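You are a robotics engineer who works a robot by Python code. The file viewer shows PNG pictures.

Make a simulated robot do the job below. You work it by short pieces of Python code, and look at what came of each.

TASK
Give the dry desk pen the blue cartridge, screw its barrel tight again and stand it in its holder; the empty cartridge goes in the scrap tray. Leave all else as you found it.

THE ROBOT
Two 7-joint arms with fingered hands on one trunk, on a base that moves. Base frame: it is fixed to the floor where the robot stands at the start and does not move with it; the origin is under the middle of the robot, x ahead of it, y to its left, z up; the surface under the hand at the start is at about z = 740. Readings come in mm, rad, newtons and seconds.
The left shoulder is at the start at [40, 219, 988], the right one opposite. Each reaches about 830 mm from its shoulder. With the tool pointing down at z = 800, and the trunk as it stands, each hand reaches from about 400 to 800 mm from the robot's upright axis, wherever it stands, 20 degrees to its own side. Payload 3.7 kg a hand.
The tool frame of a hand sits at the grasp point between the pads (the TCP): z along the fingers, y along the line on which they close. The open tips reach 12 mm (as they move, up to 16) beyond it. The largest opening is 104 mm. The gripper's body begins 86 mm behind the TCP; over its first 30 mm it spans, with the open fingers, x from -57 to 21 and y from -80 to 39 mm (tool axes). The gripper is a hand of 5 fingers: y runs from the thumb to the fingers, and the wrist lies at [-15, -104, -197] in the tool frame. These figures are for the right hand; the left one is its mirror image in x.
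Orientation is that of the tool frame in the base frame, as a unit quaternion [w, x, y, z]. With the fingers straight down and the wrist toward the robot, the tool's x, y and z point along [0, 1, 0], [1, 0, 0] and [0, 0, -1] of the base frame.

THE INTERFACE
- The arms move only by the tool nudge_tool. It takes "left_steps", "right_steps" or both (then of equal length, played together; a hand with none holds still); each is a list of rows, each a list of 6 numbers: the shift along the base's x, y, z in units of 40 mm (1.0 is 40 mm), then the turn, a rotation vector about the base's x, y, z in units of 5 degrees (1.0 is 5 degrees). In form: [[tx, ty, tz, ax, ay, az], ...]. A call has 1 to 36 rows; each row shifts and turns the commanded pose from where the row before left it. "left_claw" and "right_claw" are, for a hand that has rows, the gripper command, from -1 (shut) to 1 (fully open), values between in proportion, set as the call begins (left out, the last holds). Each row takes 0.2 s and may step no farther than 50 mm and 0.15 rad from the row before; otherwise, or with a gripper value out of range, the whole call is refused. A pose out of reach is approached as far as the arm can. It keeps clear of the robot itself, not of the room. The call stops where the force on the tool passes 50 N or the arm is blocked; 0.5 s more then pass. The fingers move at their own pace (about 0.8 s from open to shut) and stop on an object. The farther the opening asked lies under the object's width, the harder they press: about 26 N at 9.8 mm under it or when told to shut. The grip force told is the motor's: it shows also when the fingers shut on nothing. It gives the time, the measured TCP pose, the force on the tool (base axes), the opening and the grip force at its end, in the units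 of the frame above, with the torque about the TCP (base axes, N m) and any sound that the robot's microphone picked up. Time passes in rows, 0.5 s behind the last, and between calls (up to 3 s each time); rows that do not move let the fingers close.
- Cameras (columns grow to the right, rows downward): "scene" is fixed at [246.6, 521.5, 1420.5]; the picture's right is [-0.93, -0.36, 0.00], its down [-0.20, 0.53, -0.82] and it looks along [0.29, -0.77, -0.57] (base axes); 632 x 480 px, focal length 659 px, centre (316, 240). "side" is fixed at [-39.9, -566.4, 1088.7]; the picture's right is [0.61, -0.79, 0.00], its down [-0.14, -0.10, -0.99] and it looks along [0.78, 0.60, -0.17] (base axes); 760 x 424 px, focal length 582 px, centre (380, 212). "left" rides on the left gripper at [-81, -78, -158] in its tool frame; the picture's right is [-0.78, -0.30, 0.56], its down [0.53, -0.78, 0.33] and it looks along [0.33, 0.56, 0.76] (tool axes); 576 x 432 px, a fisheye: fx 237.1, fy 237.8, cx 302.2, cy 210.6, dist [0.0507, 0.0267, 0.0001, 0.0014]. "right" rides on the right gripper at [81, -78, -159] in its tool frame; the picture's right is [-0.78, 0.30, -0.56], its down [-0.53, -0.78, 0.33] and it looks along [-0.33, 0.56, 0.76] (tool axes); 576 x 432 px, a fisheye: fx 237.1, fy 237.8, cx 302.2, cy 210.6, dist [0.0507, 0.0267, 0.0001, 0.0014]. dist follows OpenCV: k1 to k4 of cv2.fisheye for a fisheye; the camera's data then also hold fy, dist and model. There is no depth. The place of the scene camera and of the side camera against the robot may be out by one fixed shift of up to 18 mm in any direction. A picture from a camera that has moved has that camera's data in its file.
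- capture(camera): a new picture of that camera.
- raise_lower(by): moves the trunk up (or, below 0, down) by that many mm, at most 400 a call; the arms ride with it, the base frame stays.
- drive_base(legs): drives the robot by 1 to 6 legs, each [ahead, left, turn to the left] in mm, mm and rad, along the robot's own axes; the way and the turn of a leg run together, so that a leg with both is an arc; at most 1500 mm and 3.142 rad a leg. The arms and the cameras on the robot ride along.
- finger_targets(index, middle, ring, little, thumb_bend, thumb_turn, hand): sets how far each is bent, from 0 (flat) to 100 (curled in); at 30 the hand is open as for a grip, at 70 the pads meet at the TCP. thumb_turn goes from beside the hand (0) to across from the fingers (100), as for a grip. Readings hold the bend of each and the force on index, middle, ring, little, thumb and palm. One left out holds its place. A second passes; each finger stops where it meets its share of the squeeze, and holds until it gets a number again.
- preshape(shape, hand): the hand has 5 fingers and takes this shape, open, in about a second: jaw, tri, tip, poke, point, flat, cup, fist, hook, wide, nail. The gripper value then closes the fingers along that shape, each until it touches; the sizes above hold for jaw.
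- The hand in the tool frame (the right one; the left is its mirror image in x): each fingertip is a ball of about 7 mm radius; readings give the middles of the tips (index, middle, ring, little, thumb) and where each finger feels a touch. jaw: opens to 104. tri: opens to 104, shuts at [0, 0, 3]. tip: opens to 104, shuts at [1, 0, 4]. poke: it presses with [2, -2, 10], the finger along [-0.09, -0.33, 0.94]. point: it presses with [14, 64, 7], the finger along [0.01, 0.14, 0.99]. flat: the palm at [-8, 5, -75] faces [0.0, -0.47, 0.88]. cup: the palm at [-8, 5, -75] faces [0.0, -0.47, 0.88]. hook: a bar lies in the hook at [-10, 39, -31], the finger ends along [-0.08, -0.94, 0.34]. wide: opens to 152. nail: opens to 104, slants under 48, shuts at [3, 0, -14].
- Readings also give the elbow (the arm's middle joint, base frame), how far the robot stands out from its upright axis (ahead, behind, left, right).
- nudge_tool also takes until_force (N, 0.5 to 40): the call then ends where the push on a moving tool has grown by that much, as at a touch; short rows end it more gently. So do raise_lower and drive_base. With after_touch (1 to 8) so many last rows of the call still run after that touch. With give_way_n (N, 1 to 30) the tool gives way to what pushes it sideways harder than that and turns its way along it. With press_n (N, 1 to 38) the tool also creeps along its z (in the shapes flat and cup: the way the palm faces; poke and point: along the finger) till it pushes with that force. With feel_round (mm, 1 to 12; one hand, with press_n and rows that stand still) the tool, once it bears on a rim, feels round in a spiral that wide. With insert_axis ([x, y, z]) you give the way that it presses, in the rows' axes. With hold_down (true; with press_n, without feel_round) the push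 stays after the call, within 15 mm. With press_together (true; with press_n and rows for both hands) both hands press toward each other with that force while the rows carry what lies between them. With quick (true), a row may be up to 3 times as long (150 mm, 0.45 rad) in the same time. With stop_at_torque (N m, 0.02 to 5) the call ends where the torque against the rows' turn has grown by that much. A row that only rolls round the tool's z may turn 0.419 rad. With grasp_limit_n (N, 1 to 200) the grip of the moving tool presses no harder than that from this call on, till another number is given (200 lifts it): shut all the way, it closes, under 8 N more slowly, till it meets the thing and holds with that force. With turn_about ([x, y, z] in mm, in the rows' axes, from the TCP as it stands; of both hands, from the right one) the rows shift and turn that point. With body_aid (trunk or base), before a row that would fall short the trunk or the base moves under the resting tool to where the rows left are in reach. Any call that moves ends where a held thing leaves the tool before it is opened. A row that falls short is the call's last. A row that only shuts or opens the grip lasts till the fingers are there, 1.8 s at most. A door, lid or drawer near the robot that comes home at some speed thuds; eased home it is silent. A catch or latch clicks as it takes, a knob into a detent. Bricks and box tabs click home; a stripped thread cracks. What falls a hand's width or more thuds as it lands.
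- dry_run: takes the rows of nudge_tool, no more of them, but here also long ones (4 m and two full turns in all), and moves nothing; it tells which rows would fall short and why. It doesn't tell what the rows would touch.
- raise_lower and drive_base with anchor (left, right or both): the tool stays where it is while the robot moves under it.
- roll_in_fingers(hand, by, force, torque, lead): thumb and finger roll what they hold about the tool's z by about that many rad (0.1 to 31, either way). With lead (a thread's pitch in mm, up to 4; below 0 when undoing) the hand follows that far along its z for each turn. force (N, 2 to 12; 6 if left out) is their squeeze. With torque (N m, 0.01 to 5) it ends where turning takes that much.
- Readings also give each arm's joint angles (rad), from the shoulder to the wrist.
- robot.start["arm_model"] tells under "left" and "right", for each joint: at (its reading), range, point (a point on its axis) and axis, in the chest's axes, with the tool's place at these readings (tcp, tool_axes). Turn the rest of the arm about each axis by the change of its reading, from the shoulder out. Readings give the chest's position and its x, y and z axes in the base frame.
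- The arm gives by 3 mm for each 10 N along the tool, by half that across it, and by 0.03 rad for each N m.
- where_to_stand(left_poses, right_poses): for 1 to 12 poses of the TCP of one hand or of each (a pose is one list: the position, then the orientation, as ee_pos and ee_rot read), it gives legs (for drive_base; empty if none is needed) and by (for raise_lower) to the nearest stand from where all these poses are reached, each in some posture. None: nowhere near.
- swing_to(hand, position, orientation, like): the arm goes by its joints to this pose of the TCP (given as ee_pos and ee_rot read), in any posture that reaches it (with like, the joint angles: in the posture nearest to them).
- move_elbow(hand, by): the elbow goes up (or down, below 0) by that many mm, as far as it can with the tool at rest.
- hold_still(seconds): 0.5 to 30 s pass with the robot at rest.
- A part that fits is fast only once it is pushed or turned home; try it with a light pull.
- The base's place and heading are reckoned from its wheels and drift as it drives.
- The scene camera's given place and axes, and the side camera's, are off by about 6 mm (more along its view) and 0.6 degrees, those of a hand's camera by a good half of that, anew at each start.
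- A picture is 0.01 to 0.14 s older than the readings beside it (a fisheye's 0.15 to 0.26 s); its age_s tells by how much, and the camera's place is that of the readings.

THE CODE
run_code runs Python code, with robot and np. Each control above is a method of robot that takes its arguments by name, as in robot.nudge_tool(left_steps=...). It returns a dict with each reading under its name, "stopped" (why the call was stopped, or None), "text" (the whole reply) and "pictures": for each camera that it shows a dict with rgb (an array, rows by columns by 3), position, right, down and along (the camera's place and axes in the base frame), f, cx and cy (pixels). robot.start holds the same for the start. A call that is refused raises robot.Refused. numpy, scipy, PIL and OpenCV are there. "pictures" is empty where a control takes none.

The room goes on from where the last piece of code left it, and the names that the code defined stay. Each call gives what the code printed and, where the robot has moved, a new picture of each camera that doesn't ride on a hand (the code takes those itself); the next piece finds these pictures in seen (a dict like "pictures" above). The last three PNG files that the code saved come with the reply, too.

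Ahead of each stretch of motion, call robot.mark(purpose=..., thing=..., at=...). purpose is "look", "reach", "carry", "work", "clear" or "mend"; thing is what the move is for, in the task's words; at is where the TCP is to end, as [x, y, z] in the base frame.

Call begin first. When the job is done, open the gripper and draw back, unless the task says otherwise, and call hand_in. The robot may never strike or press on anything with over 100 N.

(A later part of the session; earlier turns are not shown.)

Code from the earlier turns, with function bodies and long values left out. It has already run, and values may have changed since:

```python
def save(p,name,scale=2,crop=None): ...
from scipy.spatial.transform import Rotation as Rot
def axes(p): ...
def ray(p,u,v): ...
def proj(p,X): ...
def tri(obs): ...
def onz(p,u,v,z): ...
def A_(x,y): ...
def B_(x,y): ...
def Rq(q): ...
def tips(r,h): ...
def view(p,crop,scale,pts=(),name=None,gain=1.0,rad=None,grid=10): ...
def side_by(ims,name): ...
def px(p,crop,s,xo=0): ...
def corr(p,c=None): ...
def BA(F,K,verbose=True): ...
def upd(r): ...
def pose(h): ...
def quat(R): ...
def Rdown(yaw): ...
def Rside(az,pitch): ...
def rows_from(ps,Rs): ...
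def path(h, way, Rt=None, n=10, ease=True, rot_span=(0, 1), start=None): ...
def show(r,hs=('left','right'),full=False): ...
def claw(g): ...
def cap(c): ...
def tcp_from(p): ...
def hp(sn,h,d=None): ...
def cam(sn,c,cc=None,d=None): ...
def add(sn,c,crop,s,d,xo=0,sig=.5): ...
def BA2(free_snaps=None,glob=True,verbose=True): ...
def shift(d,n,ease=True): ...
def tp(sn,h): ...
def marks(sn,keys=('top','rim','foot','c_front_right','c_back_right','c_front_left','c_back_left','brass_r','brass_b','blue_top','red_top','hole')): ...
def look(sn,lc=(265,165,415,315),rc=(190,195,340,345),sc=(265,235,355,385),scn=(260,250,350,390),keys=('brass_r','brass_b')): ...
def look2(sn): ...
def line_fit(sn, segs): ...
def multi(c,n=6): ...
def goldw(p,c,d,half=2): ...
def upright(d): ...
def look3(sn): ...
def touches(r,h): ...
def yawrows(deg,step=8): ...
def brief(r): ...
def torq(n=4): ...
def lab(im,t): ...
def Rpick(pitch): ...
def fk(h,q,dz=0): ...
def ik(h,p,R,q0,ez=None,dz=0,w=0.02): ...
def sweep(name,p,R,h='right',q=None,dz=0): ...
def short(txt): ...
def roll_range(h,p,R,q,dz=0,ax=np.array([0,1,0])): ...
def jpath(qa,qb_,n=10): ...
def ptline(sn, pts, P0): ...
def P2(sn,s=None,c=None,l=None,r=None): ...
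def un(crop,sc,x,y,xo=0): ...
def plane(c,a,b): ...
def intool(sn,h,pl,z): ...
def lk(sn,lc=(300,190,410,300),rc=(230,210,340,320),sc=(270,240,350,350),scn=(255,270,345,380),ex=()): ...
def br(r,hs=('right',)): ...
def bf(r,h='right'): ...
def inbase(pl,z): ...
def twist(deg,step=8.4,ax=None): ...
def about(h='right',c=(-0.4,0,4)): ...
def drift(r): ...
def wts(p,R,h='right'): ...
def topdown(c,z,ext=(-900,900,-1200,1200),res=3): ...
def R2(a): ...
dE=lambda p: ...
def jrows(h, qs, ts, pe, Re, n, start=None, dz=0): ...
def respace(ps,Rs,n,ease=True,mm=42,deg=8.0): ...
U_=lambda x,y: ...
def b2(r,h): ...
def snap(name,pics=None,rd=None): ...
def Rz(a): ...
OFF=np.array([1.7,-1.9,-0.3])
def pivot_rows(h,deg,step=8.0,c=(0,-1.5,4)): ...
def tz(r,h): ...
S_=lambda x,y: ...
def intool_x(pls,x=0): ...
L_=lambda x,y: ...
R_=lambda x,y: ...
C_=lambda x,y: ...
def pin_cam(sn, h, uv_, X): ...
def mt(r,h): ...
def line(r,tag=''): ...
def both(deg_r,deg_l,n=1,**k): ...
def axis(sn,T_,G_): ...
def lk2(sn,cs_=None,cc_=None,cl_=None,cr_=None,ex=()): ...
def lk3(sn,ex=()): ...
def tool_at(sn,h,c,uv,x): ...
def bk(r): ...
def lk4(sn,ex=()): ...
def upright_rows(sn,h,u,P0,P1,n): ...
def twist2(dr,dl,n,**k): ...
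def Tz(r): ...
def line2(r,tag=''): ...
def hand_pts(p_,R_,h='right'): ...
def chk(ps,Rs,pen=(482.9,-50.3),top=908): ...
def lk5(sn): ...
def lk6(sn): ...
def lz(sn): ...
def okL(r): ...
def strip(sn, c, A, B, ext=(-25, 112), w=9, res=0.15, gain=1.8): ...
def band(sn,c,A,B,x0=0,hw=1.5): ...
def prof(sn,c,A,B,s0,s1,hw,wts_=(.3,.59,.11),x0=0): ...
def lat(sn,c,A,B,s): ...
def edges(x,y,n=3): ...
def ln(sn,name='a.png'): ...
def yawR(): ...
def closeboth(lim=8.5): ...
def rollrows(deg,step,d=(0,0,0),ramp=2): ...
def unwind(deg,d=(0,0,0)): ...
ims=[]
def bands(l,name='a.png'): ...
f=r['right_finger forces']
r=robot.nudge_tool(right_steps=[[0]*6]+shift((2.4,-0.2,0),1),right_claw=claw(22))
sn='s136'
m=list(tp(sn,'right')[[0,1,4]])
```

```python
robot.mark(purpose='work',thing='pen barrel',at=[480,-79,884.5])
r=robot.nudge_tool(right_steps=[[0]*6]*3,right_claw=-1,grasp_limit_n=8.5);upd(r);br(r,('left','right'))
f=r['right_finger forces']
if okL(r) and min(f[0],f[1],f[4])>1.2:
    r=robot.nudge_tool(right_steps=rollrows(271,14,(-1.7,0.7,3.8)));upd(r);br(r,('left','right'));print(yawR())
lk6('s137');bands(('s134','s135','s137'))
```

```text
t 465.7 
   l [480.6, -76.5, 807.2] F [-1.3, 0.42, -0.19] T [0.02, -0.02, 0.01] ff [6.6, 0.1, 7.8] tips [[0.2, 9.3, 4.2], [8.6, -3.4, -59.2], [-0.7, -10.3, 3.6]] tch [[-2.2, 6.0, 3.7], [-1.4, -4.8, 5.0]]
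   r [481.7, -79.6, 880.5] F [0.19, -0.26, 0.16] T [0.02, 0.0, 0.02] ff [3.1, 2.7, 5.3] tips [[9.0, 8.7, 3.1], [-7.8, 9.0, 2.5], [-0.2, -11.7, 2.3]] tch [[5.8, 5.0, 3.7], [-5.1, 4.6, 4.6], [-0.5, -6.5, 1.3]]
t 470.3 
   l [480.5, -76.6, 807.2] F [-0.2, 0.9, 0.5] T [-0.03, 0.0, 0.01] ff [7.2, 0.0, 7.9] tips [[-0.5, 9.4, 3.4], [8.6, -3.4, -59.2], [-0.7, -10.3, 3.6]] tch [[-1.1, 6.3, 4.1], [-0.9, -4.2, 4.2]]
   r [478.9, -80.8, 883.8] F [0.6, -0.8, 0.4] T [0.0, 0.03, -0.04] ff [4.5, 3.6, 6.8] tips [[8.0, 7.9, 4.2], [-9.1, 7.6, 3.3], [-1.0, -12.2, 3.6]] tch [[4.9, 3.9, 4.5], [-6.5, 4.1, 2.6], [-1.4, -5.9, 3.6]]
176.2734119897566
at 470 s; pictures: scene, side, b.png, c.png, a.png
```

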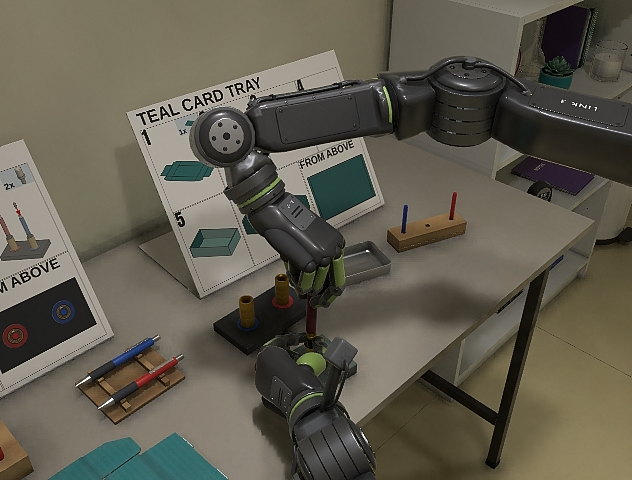

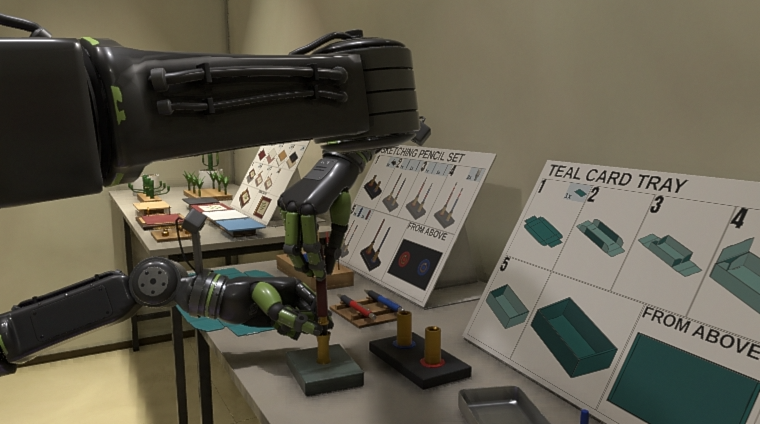

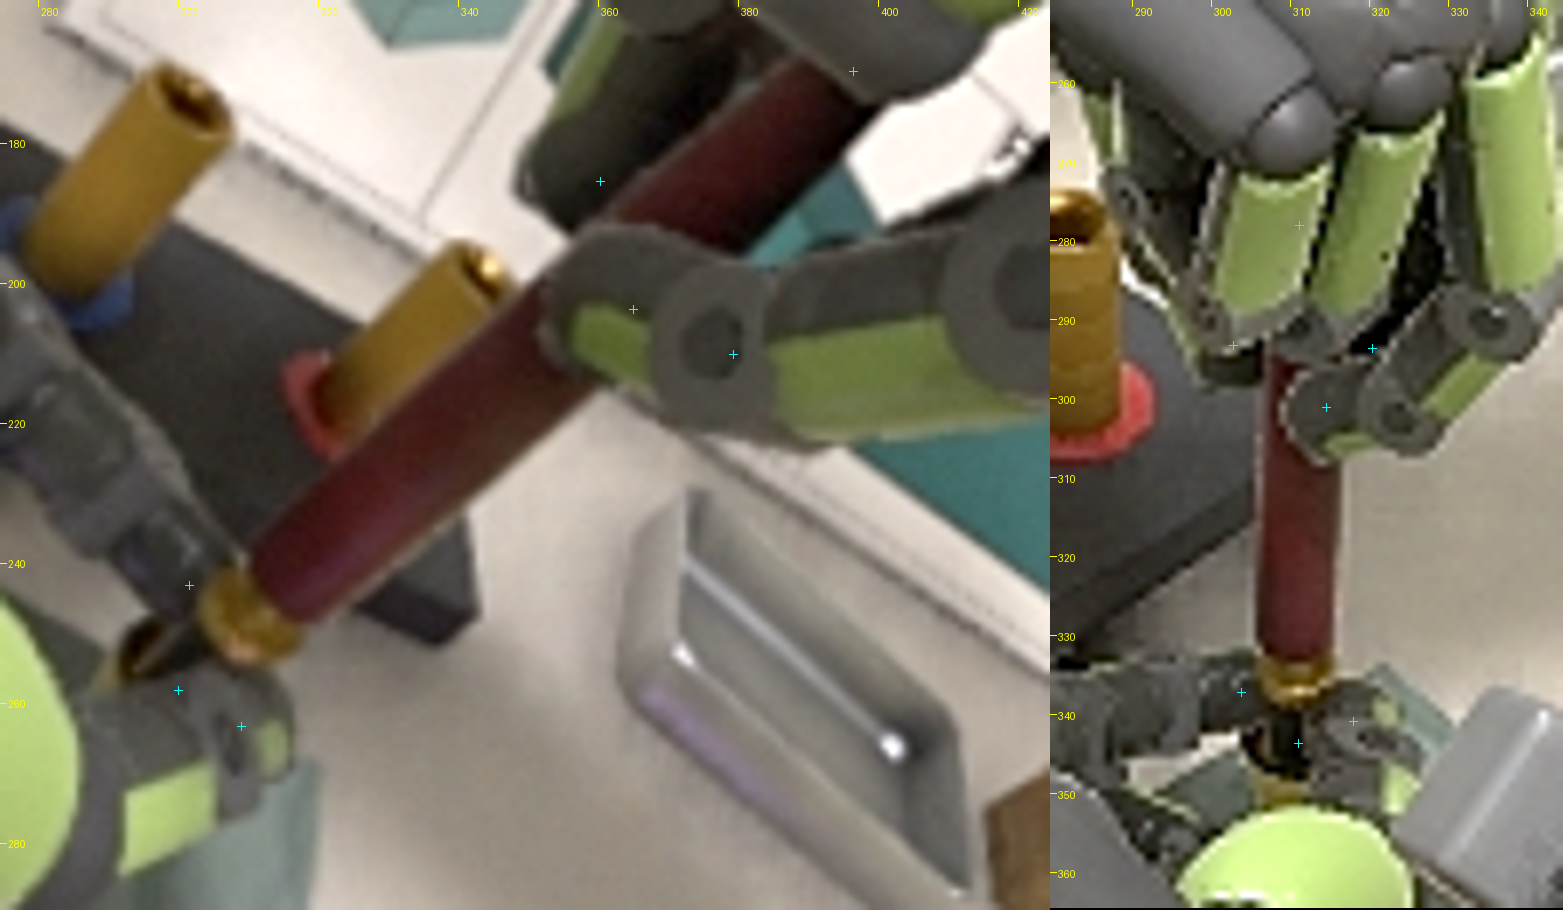

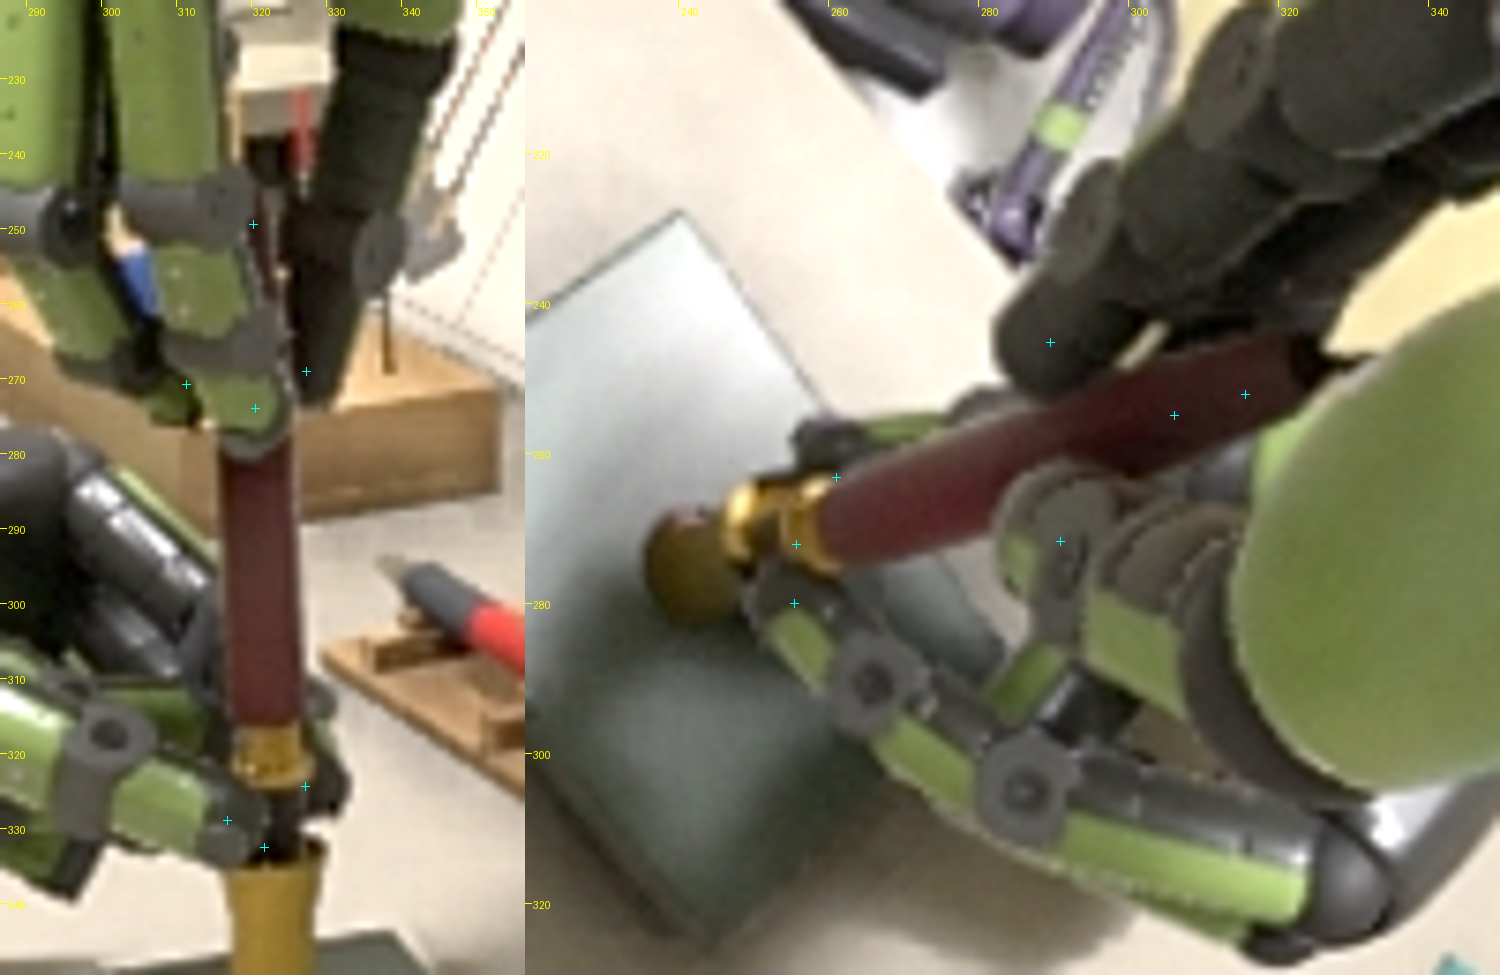

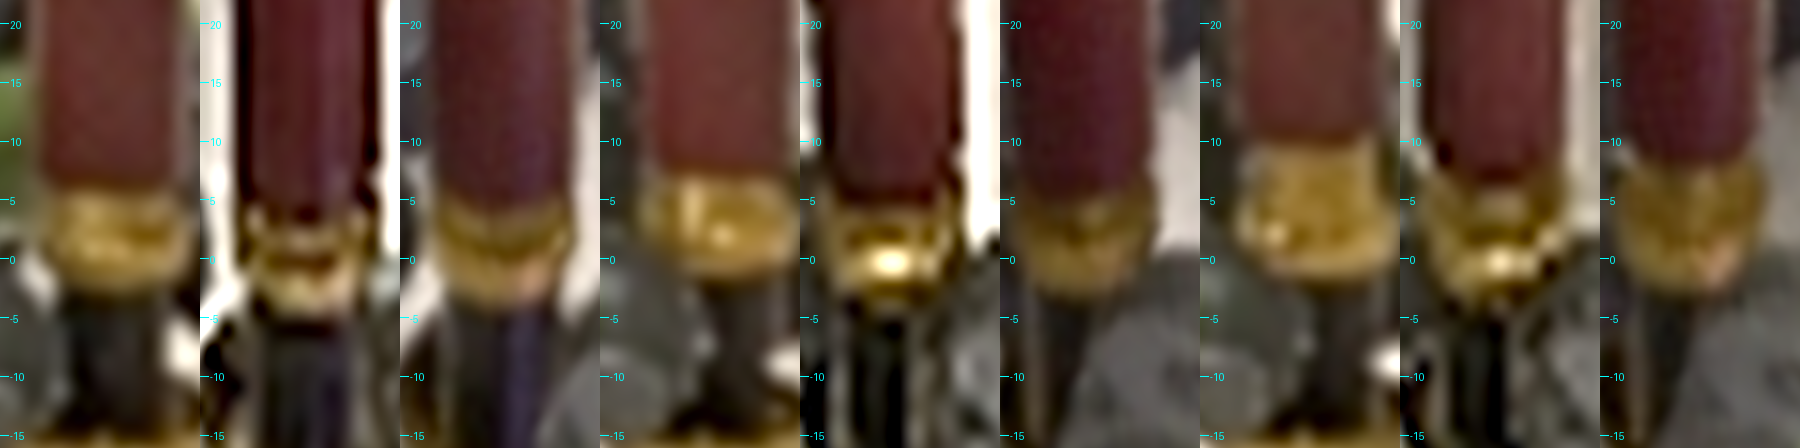

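```python
robot.mark(purpose='carry',thing='pen barrel',at=[479.5,-80.5,960])
r=robot.nudge_tool(right_steps=shift((0.4,0,25),6,False),until_force=3);upd(r);br(r,('left','right'))
lk6('s138')
```

```text
t 471.9 
   l [480.7, -76.7, 807.3] F [-0.1, -0.2, -0.1] T [0.02, 0.0, -0.03] ff [7.1, 0.0, 7.4] tips [[-0.5, 9.4, 3.4], [8.6, -3.4, -59.2], [-0.7, -10.3, 3.6]] tch [[-1.8, 6.1, 3.6], [-0.9, -5.0, 3.8]]
   r [481.4, -78.6, 909.4] F [-0.3, 0.4, -0.5] T [-0.02, -0.02, 0.01] ff [4.5, 3.5, 7.0] tips [[9.1, 7.8, 4.4], [-9.5, 8.2, 3.9], [-1.2, -10.1, 1.3]] tch [[4.9, 4.7, 4.1], [-6.6, 3.9, 3.9], [-1.3, -6.3, 3.1]]
at 472 s; pictures: scene, side, b.png, c.png
```

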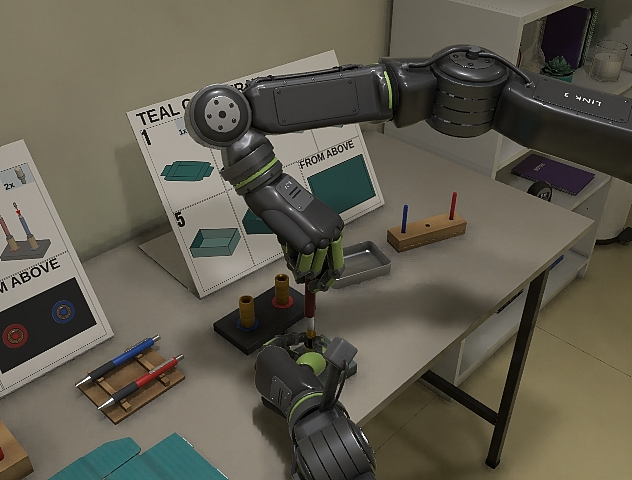

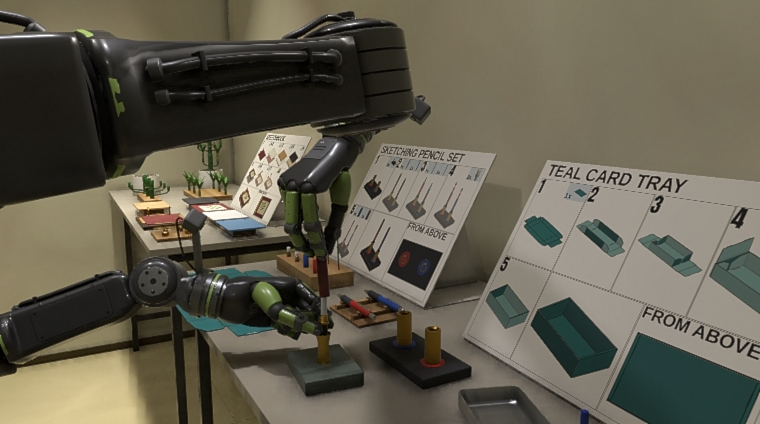

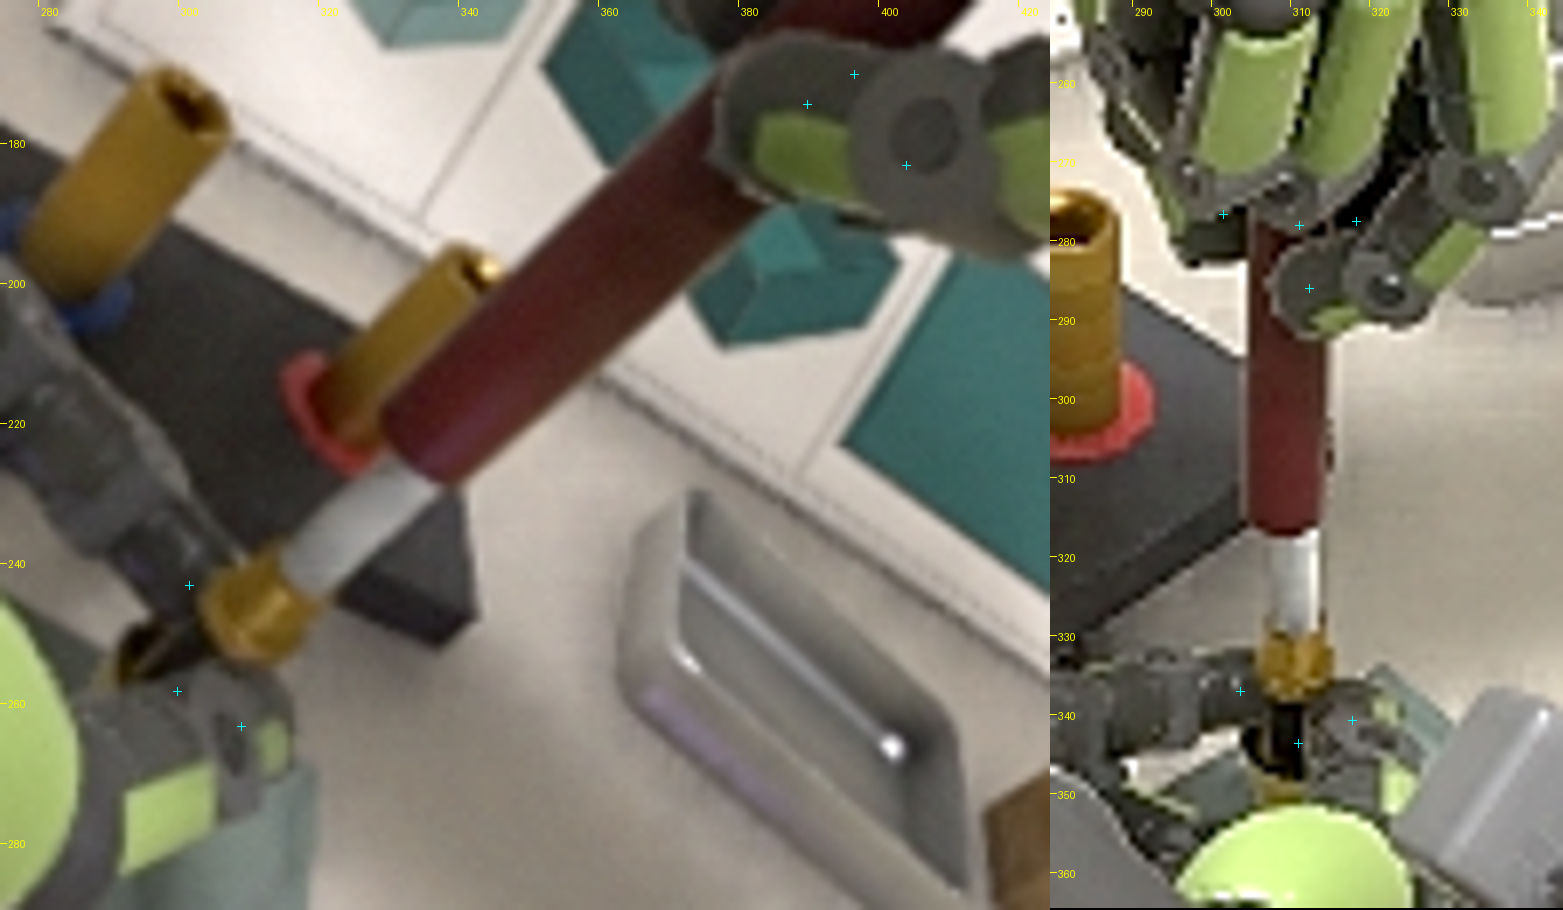

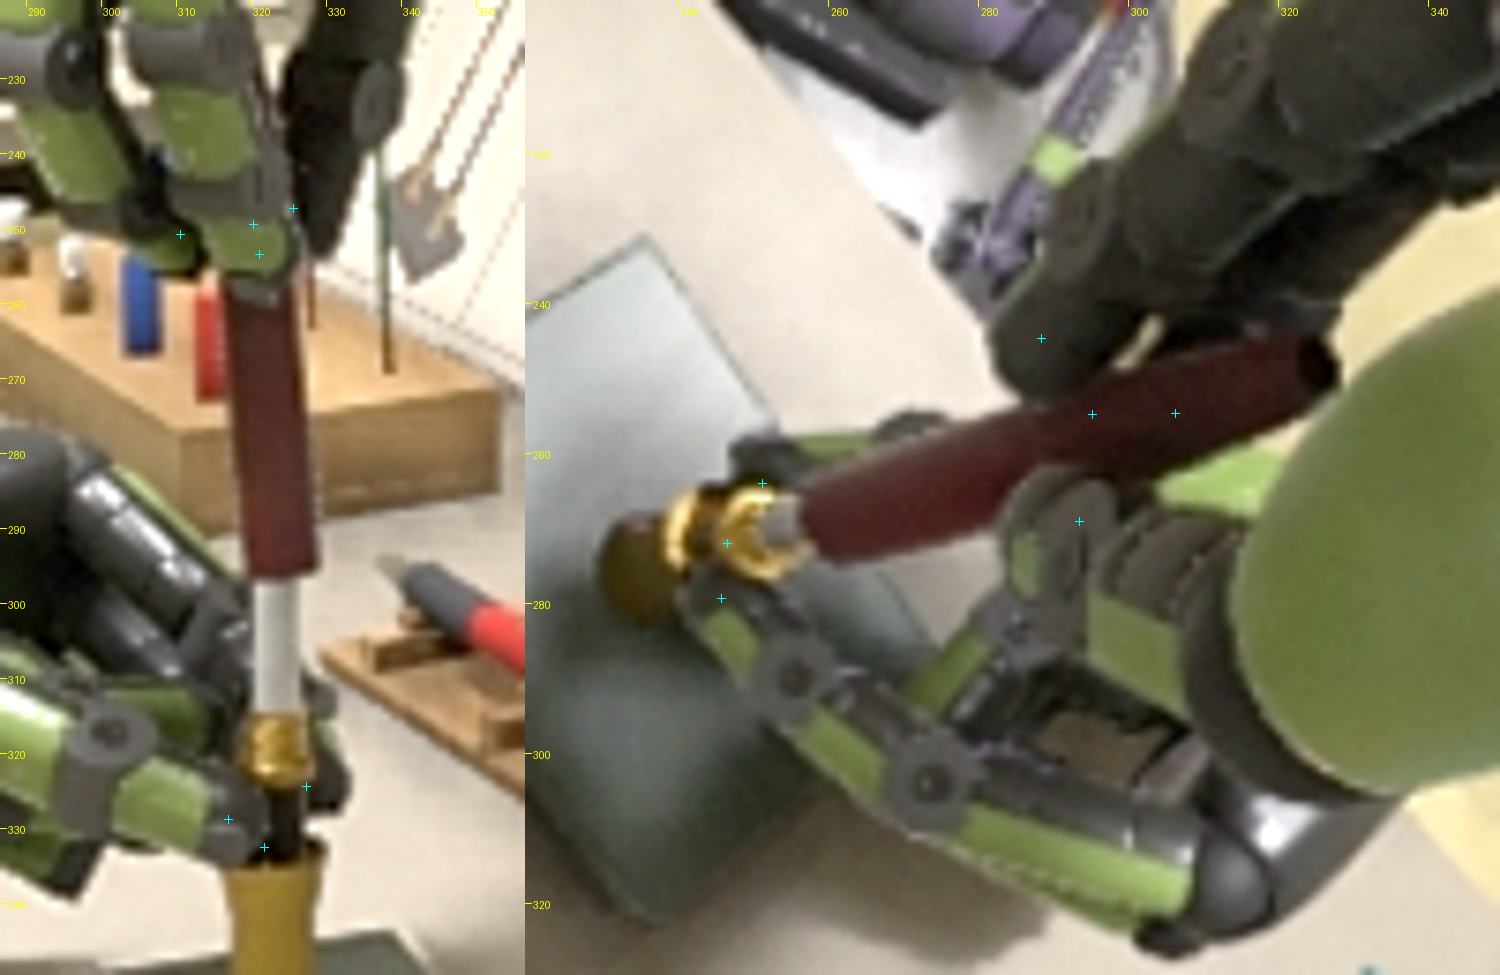

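```python
r=robot.nudge_tool(right_steps=shift((-0.8,0,52),7),until_force=None) if False else robot.nudge_tool(right_steps=shift((-0.8,0,52),7))
upd(r);br(r,('left','right'))
snap('s139');sn='s139'
side_by([view(cam(sn,'side'),(287,175,357,345),5.8,[],gain=1.6,grid=10),view(cam(sn,'scene'),(280,215,345,360),6.8,[],gain=1.6,grid=10),view(cam(sn,'right'),(220,200,350,330),6,[],gain=1.6,grid=20)],'a.png')
view(cam(sn,'left'),(275,90,475,290),5,[],gain=1.6,grid=20,name='b.png')
```

```text
t 473.7 
   l [480.8, -76.9, 807.4] F [-0.6, 1.3, 0.9] T [0.0, -0.01, 0.01] ff [6.8, 0.1, 7.3] tips [[-0.5, 9.4, 3.4], [8.6, -3.4, -59.2], [-0.7, -10.3, 3.6]] tch [[-2.2, 6.4, 4.4], [-1.4, -4.8, 4.3]]
   r [480.2, -81.2, 962.7] F [0.3, -0.1, -0.3] T [0.03, 0.01, -0.01] ff [4.3, 4.0, 7.3] tips [[10.0, 7.3, 4.2], [-8.4, 7.7, 4.1], [-0.3, -11.2, 3.0]] tch [[5.9, 3.8, 4.2], [-4.5, 4.3, 4.3], [0.8, -6.0, 3.3]]
at 474 s; pictures: scene, side, a.png, b.png
```

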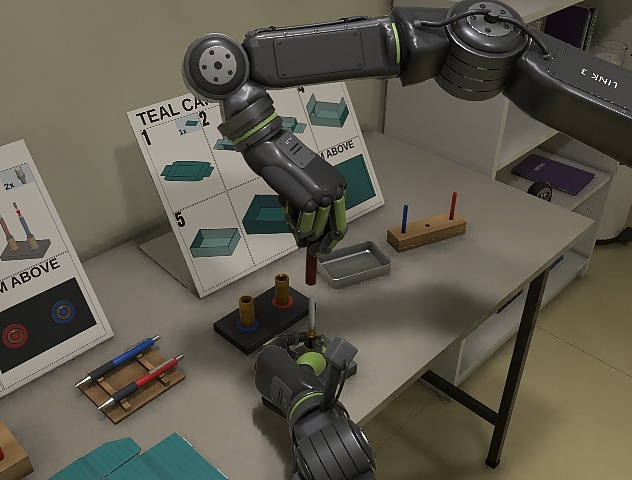

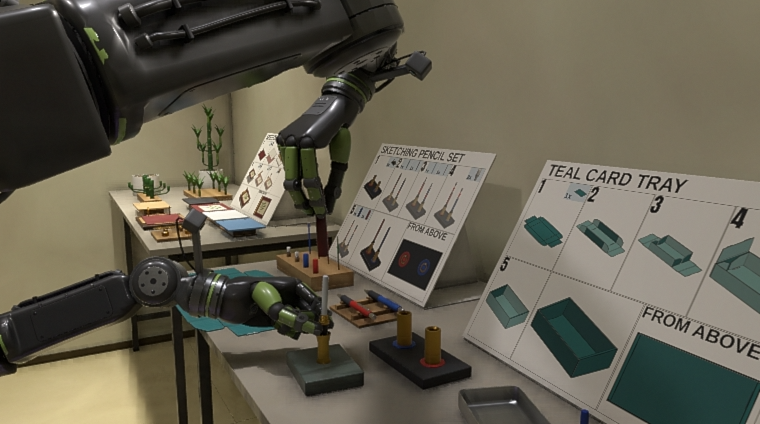

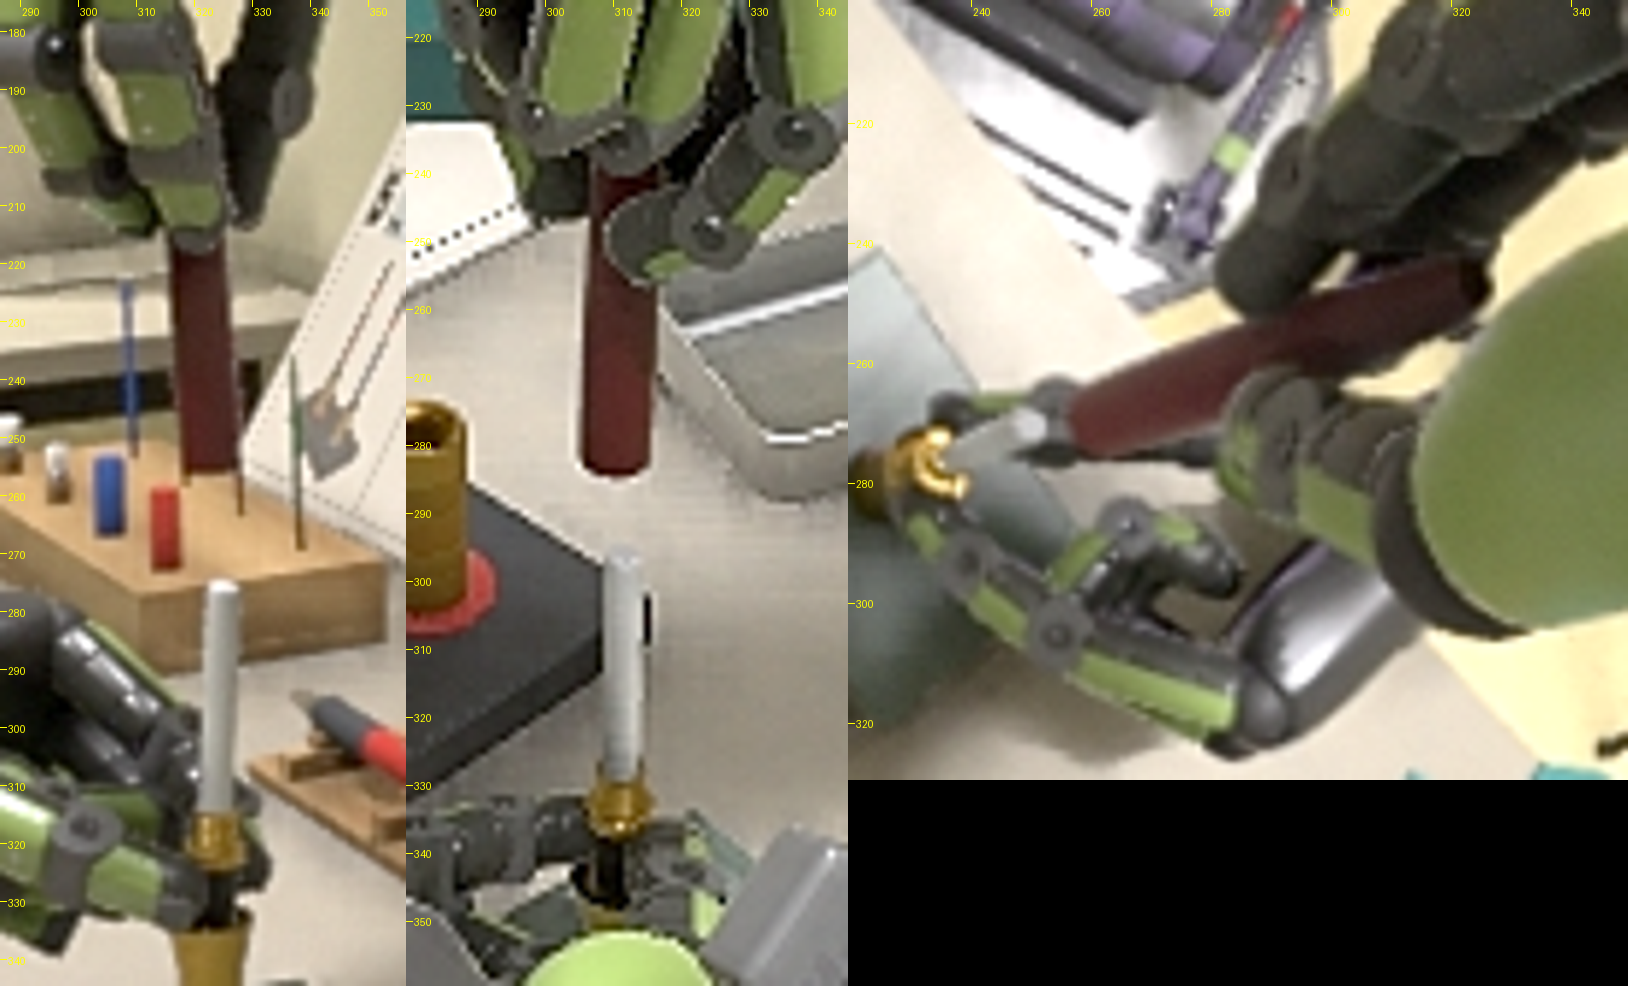

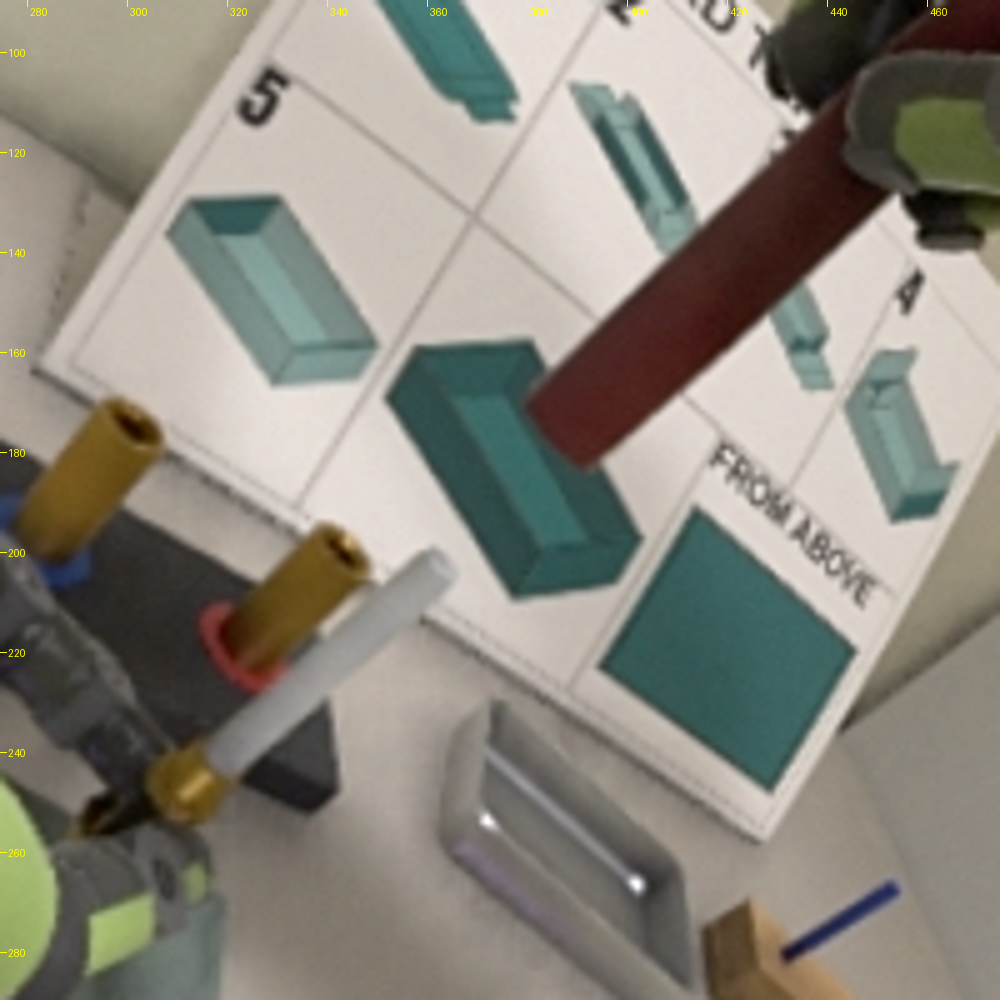

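```python
sn='s139'
Bb,e=P2(sn,s=(322.6,255),c=(310.3,282.2),l=(387,176.7),r=(260.5,270));print('barrel mouth',Bb,e)
Ct,e=P2(sn,s=(324.7,275.2),c=(311.5,296.2),l=(362.3,202.6),r=(249.7,270));print('cart top',Ct,e)
Sp,e=P2(sn,s=(323.3,314),c=(311,328.5),l=(317,241.5));print('spigot top',Sp,e)
def axis_from(sn,lines):
    N=[]
    for c,a,b in lines:
        p=cam(sn,c);o,d1=ray(p,*a);o,d2=ray(p,*b);n=np.cross(d1,d2);N.append(n/np.linalg.norm(n))
    u=np.linalg.svd(np.array(N))[2][-1];u*=np.sign(u[2]);return u,np.array(N)@u
u,e=axis_from(sn,[('side',(322.6,255),(320.2,220)),('scene',(310.3,282),(310.9,260)),('left',(387,176.7),(447,120.5)),('right',(260.5,270),(323.5,245.7))]);print(u.round(3),e.round(3))
t,R=hp(sn,'right');print('in tool',R.inv().apply(Bb-t).round(1),R.inv().apply(u).round(3), 'tool z',R.apply([0,0,1]).round(3))
pts=[(x,y,740) for x in(440,480,520) for y in(-170,-210,-250)]
view(cam(sn,'scene'),(200,170,500,420),4,pts,name='a.png',gain=1.4,grid=20)
view(cam('s0','scene'),(200,170,500,420),4,pts,name='b.png',gain=1.4,grid=20)
```

```text
barrel mouth [483.9 -84.3 899.2] [1.4, 0.8, 0.3, 1.6]
cart top [483.1 -87.3 873.9] [1.0, 0.3, 1.5, 1.3]
spigot top [482.7 -83.4 823.1] [0.2, 0.7, 0.7]
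[-0.039  0.027  0.999] [0.003 0.007 0.001 0.007]
in tool [ 1.  -2.3 63.2] [-0.024  0.045 -0.999] tool z [-0.004 -0.001 -1.   ]
at 474 s; pictures: a.png, b.png
```

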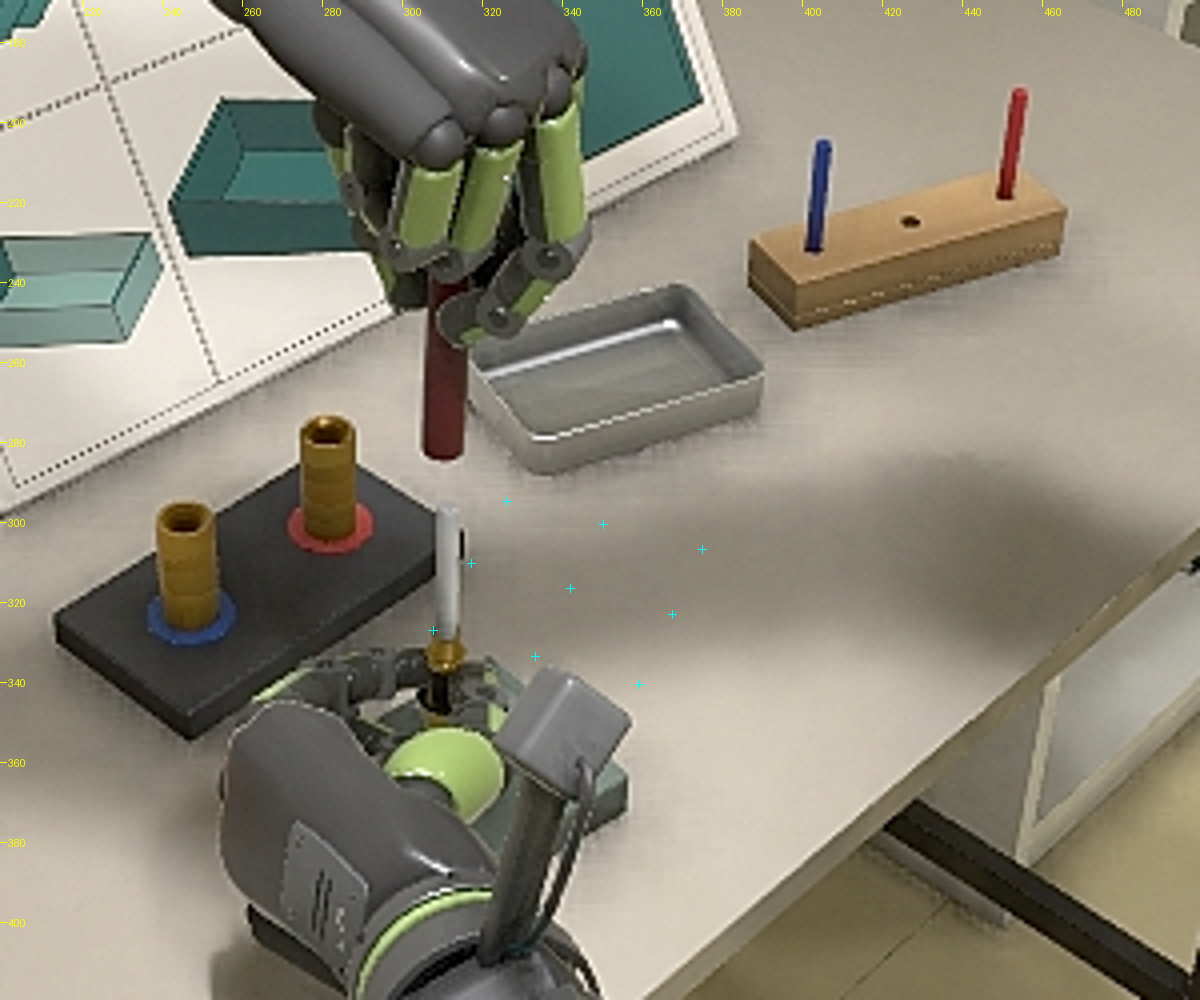

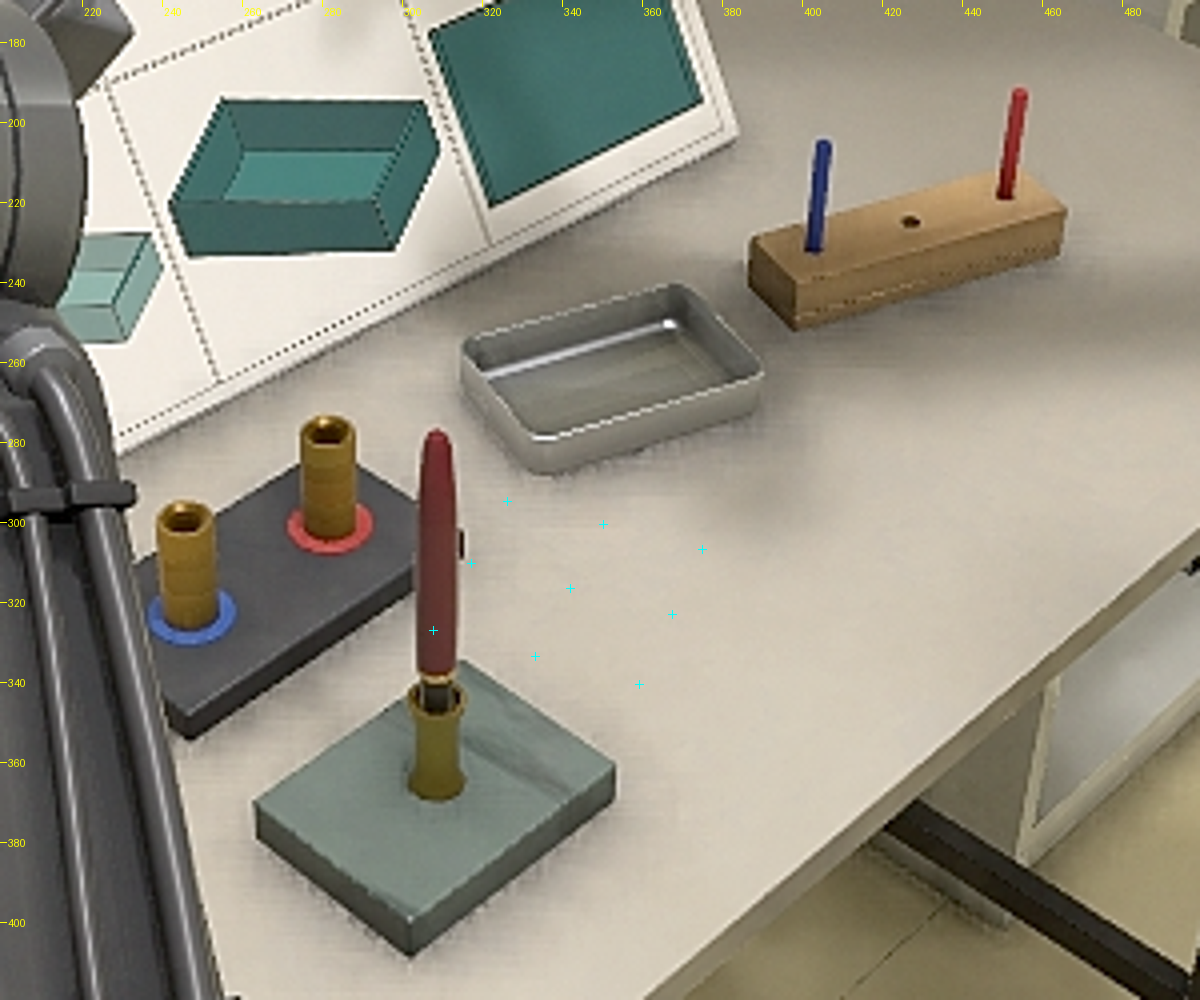

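```python
mt_=R.inv().apply(Bb-t);ut_=R.inv().apply(u)
def plumb(Rn,ut):
    w=Rn.apply(ut);ax=np.cross(w,[0,0,1]);return Rot.from_rotvec(ax/np.linalg.norm(ax)*np.arcsin(np.linalg.norm(ax)))*Rn
def glide(h,way,dyaw,n,Rt=None,tail=3):
    # rolls about the tool's axis while travelling; the small tilt is made in the last rows
    p0,Ra=pose(h);rows=np.array(path(h,way,None,n));m=n-tail if Rt is not None else n
    w=np.minimum(1,np.minimum(np.arange(m)+1,m-np.arange(m)+(1 if Rt is not None else 0))/3);w/=w.sum()
    rem=0 if Rt is None else np.sign(dyaw)*min(abs(dyaw),4*tail)
    z=-Ra.apply([0,0,1]);Rc=Ra
    for i in range(m):
        rv=z*(dyaw-rem)*w[i];rows[i,3:]=rv/5;Rc=Rot.from_rotvec(np.radians(rv))*Rc
    if Rt is not None:
        rv=np.degrees((Rt*Rc.inv()).as_rotvec());ww=np.linspace(2,1,tail);ww/=ww.sum()
        for i in range(tail): rows[m+i,3:]=rv*ww[i]/5
    return [list(map(float,x)) for x in rows]
BP=np.array([465,-215,740.])
RB=plumb(Rdown(15),ut_);Pt=BP+[0,0,12]-RB.apply(mt_)-OFF;print(Pt)
rows=glide('right',[(475,-125,958),(Pt[0],Pt[1],900),Pt],15-176.4,17,RB)
print(np.round(rows,2));print(robot.dry_run(right_steps=rows)['text'][:300])
```

```text
[ 462.66440907 -212.74454974  815.53883047]
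[[-0.02 -0.16 -0.02 -0.   -0.   -0.79]
 [-0.03 -0.23 -0.02 -0.01 -0.   -1.57]
 [-0.03 -0.28 -0.04 -0.01 -0.   -2.36]
 [-0.04 -0.31 -0.09 -0.01 -0.   -2.36]
 [-0.04 -0.33 -0.14 -0.01 -0.   -2.36]
 [-0.05 -0.34 -0.19 -0.01 -0.   -2.36]
 [-0.05 -0.35 -0.21 -0.01 -0.   -2.36]
 [-0.05 -0.35 -0.24 -0.01 -0.   -2.36]
 [-0.05 -0.33 -0.28 -0.01 -0.   -2.36]
 [-0.04 -0.28 -0.32 -0.01 -0.   -2.36]
 [-0.03 -0.18 -0.37 -0.01 -0.   -2.36]
 [-0.01 -0.1  -0.38 -0.01 -0.   -2.36]
 [-0.   -0.03 -0.36 -0.01 -0.   -2.36]
 [-0.   -0.01 -0.33 -0.01 -0.   -1.57]
 [ 0.    0.   -0.28 -0.03 -0.28 -1.09]
 [ 0.    0.   -0.23 -0.02 -0.21 -0.82]
 [ 0.    0.   -0.17 -0.01 -0.14 -0.55]]
every row is in reach
right fingertips at the last pose, as now bent (base frame): [[467.0, -200.0, 810.0], [472.0, -217.0, 811.0], [461.0, -236.0, 881.0], [463.0, -248.0, 885.0], [452.0, -213.0, 811.0]]
at 474 s; pictures: scene, side
```

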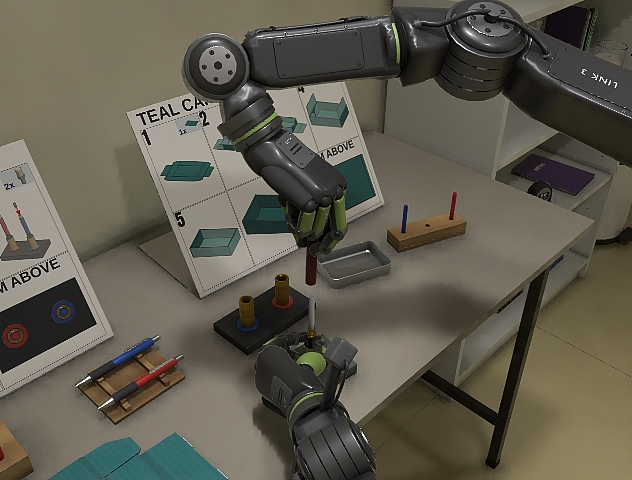

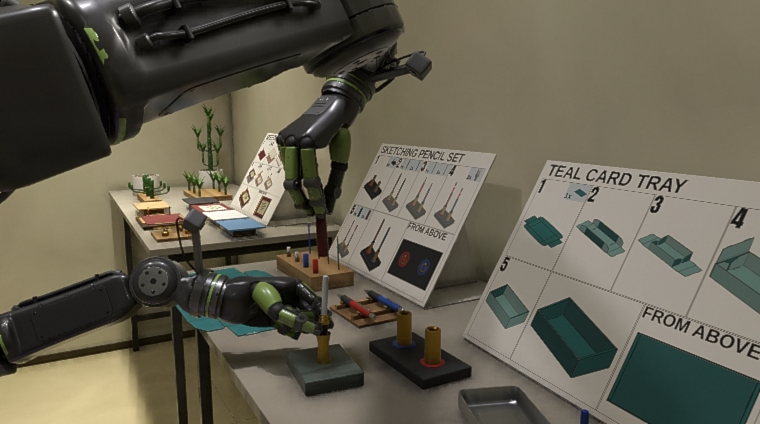

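```python
robot.mark(purpose='carry',thing='pen barrel',at=[462.7,-212.7,803.5])
r=robot.nudge_tool(right_steps=rows,left_steps=[[0]*6]*len(rows),left_claw=claw(16));upd(r);br(r,('left','right'));print(yawR(),r['right_joint angles'])
snap('s140');sn='s140';m=[BP,BP+[0,0,12],BP+[0,0,60],BP+[0,0,108]]
def around(sn,c,P,hw,hh,sc,pts=(),gain=1.7,grid=10):
    p=cam(sn,c);u,v=proj(p,np.array(P,float));u,v=int(u),int(v);return view(p,(u-hw,v-hh,u+hw,v+hh),sc,pts,gain=gain,grid=grid)
side_by([around(sn,'side',BP+[0,0,55],35,65,7.5,m),around(sn,'scene',BP+[0,0,55],30,45,10.8,m)],'a.png')
side_by([around(sn,'right',BP+[0,0,60],55,45,9,m,grid=20),around(sn,'left',BP+[0,0,55],45,45,9,m,grid=20)],'b.png')
```

```text
Traceback (most recent call last):
  File "code252", line 2, in <module>
    r=robot.nudge_tool(right_steps=rows,left_steps=[[0]*6]*len(rows),left_claw=claw(16));upd(r);br(r,('left','right'));print(yawR(),r['right_joint angles'])
Refused: row 3 steps farther than a row can; nothing moved
at 474 s; pictures: scene, side
```

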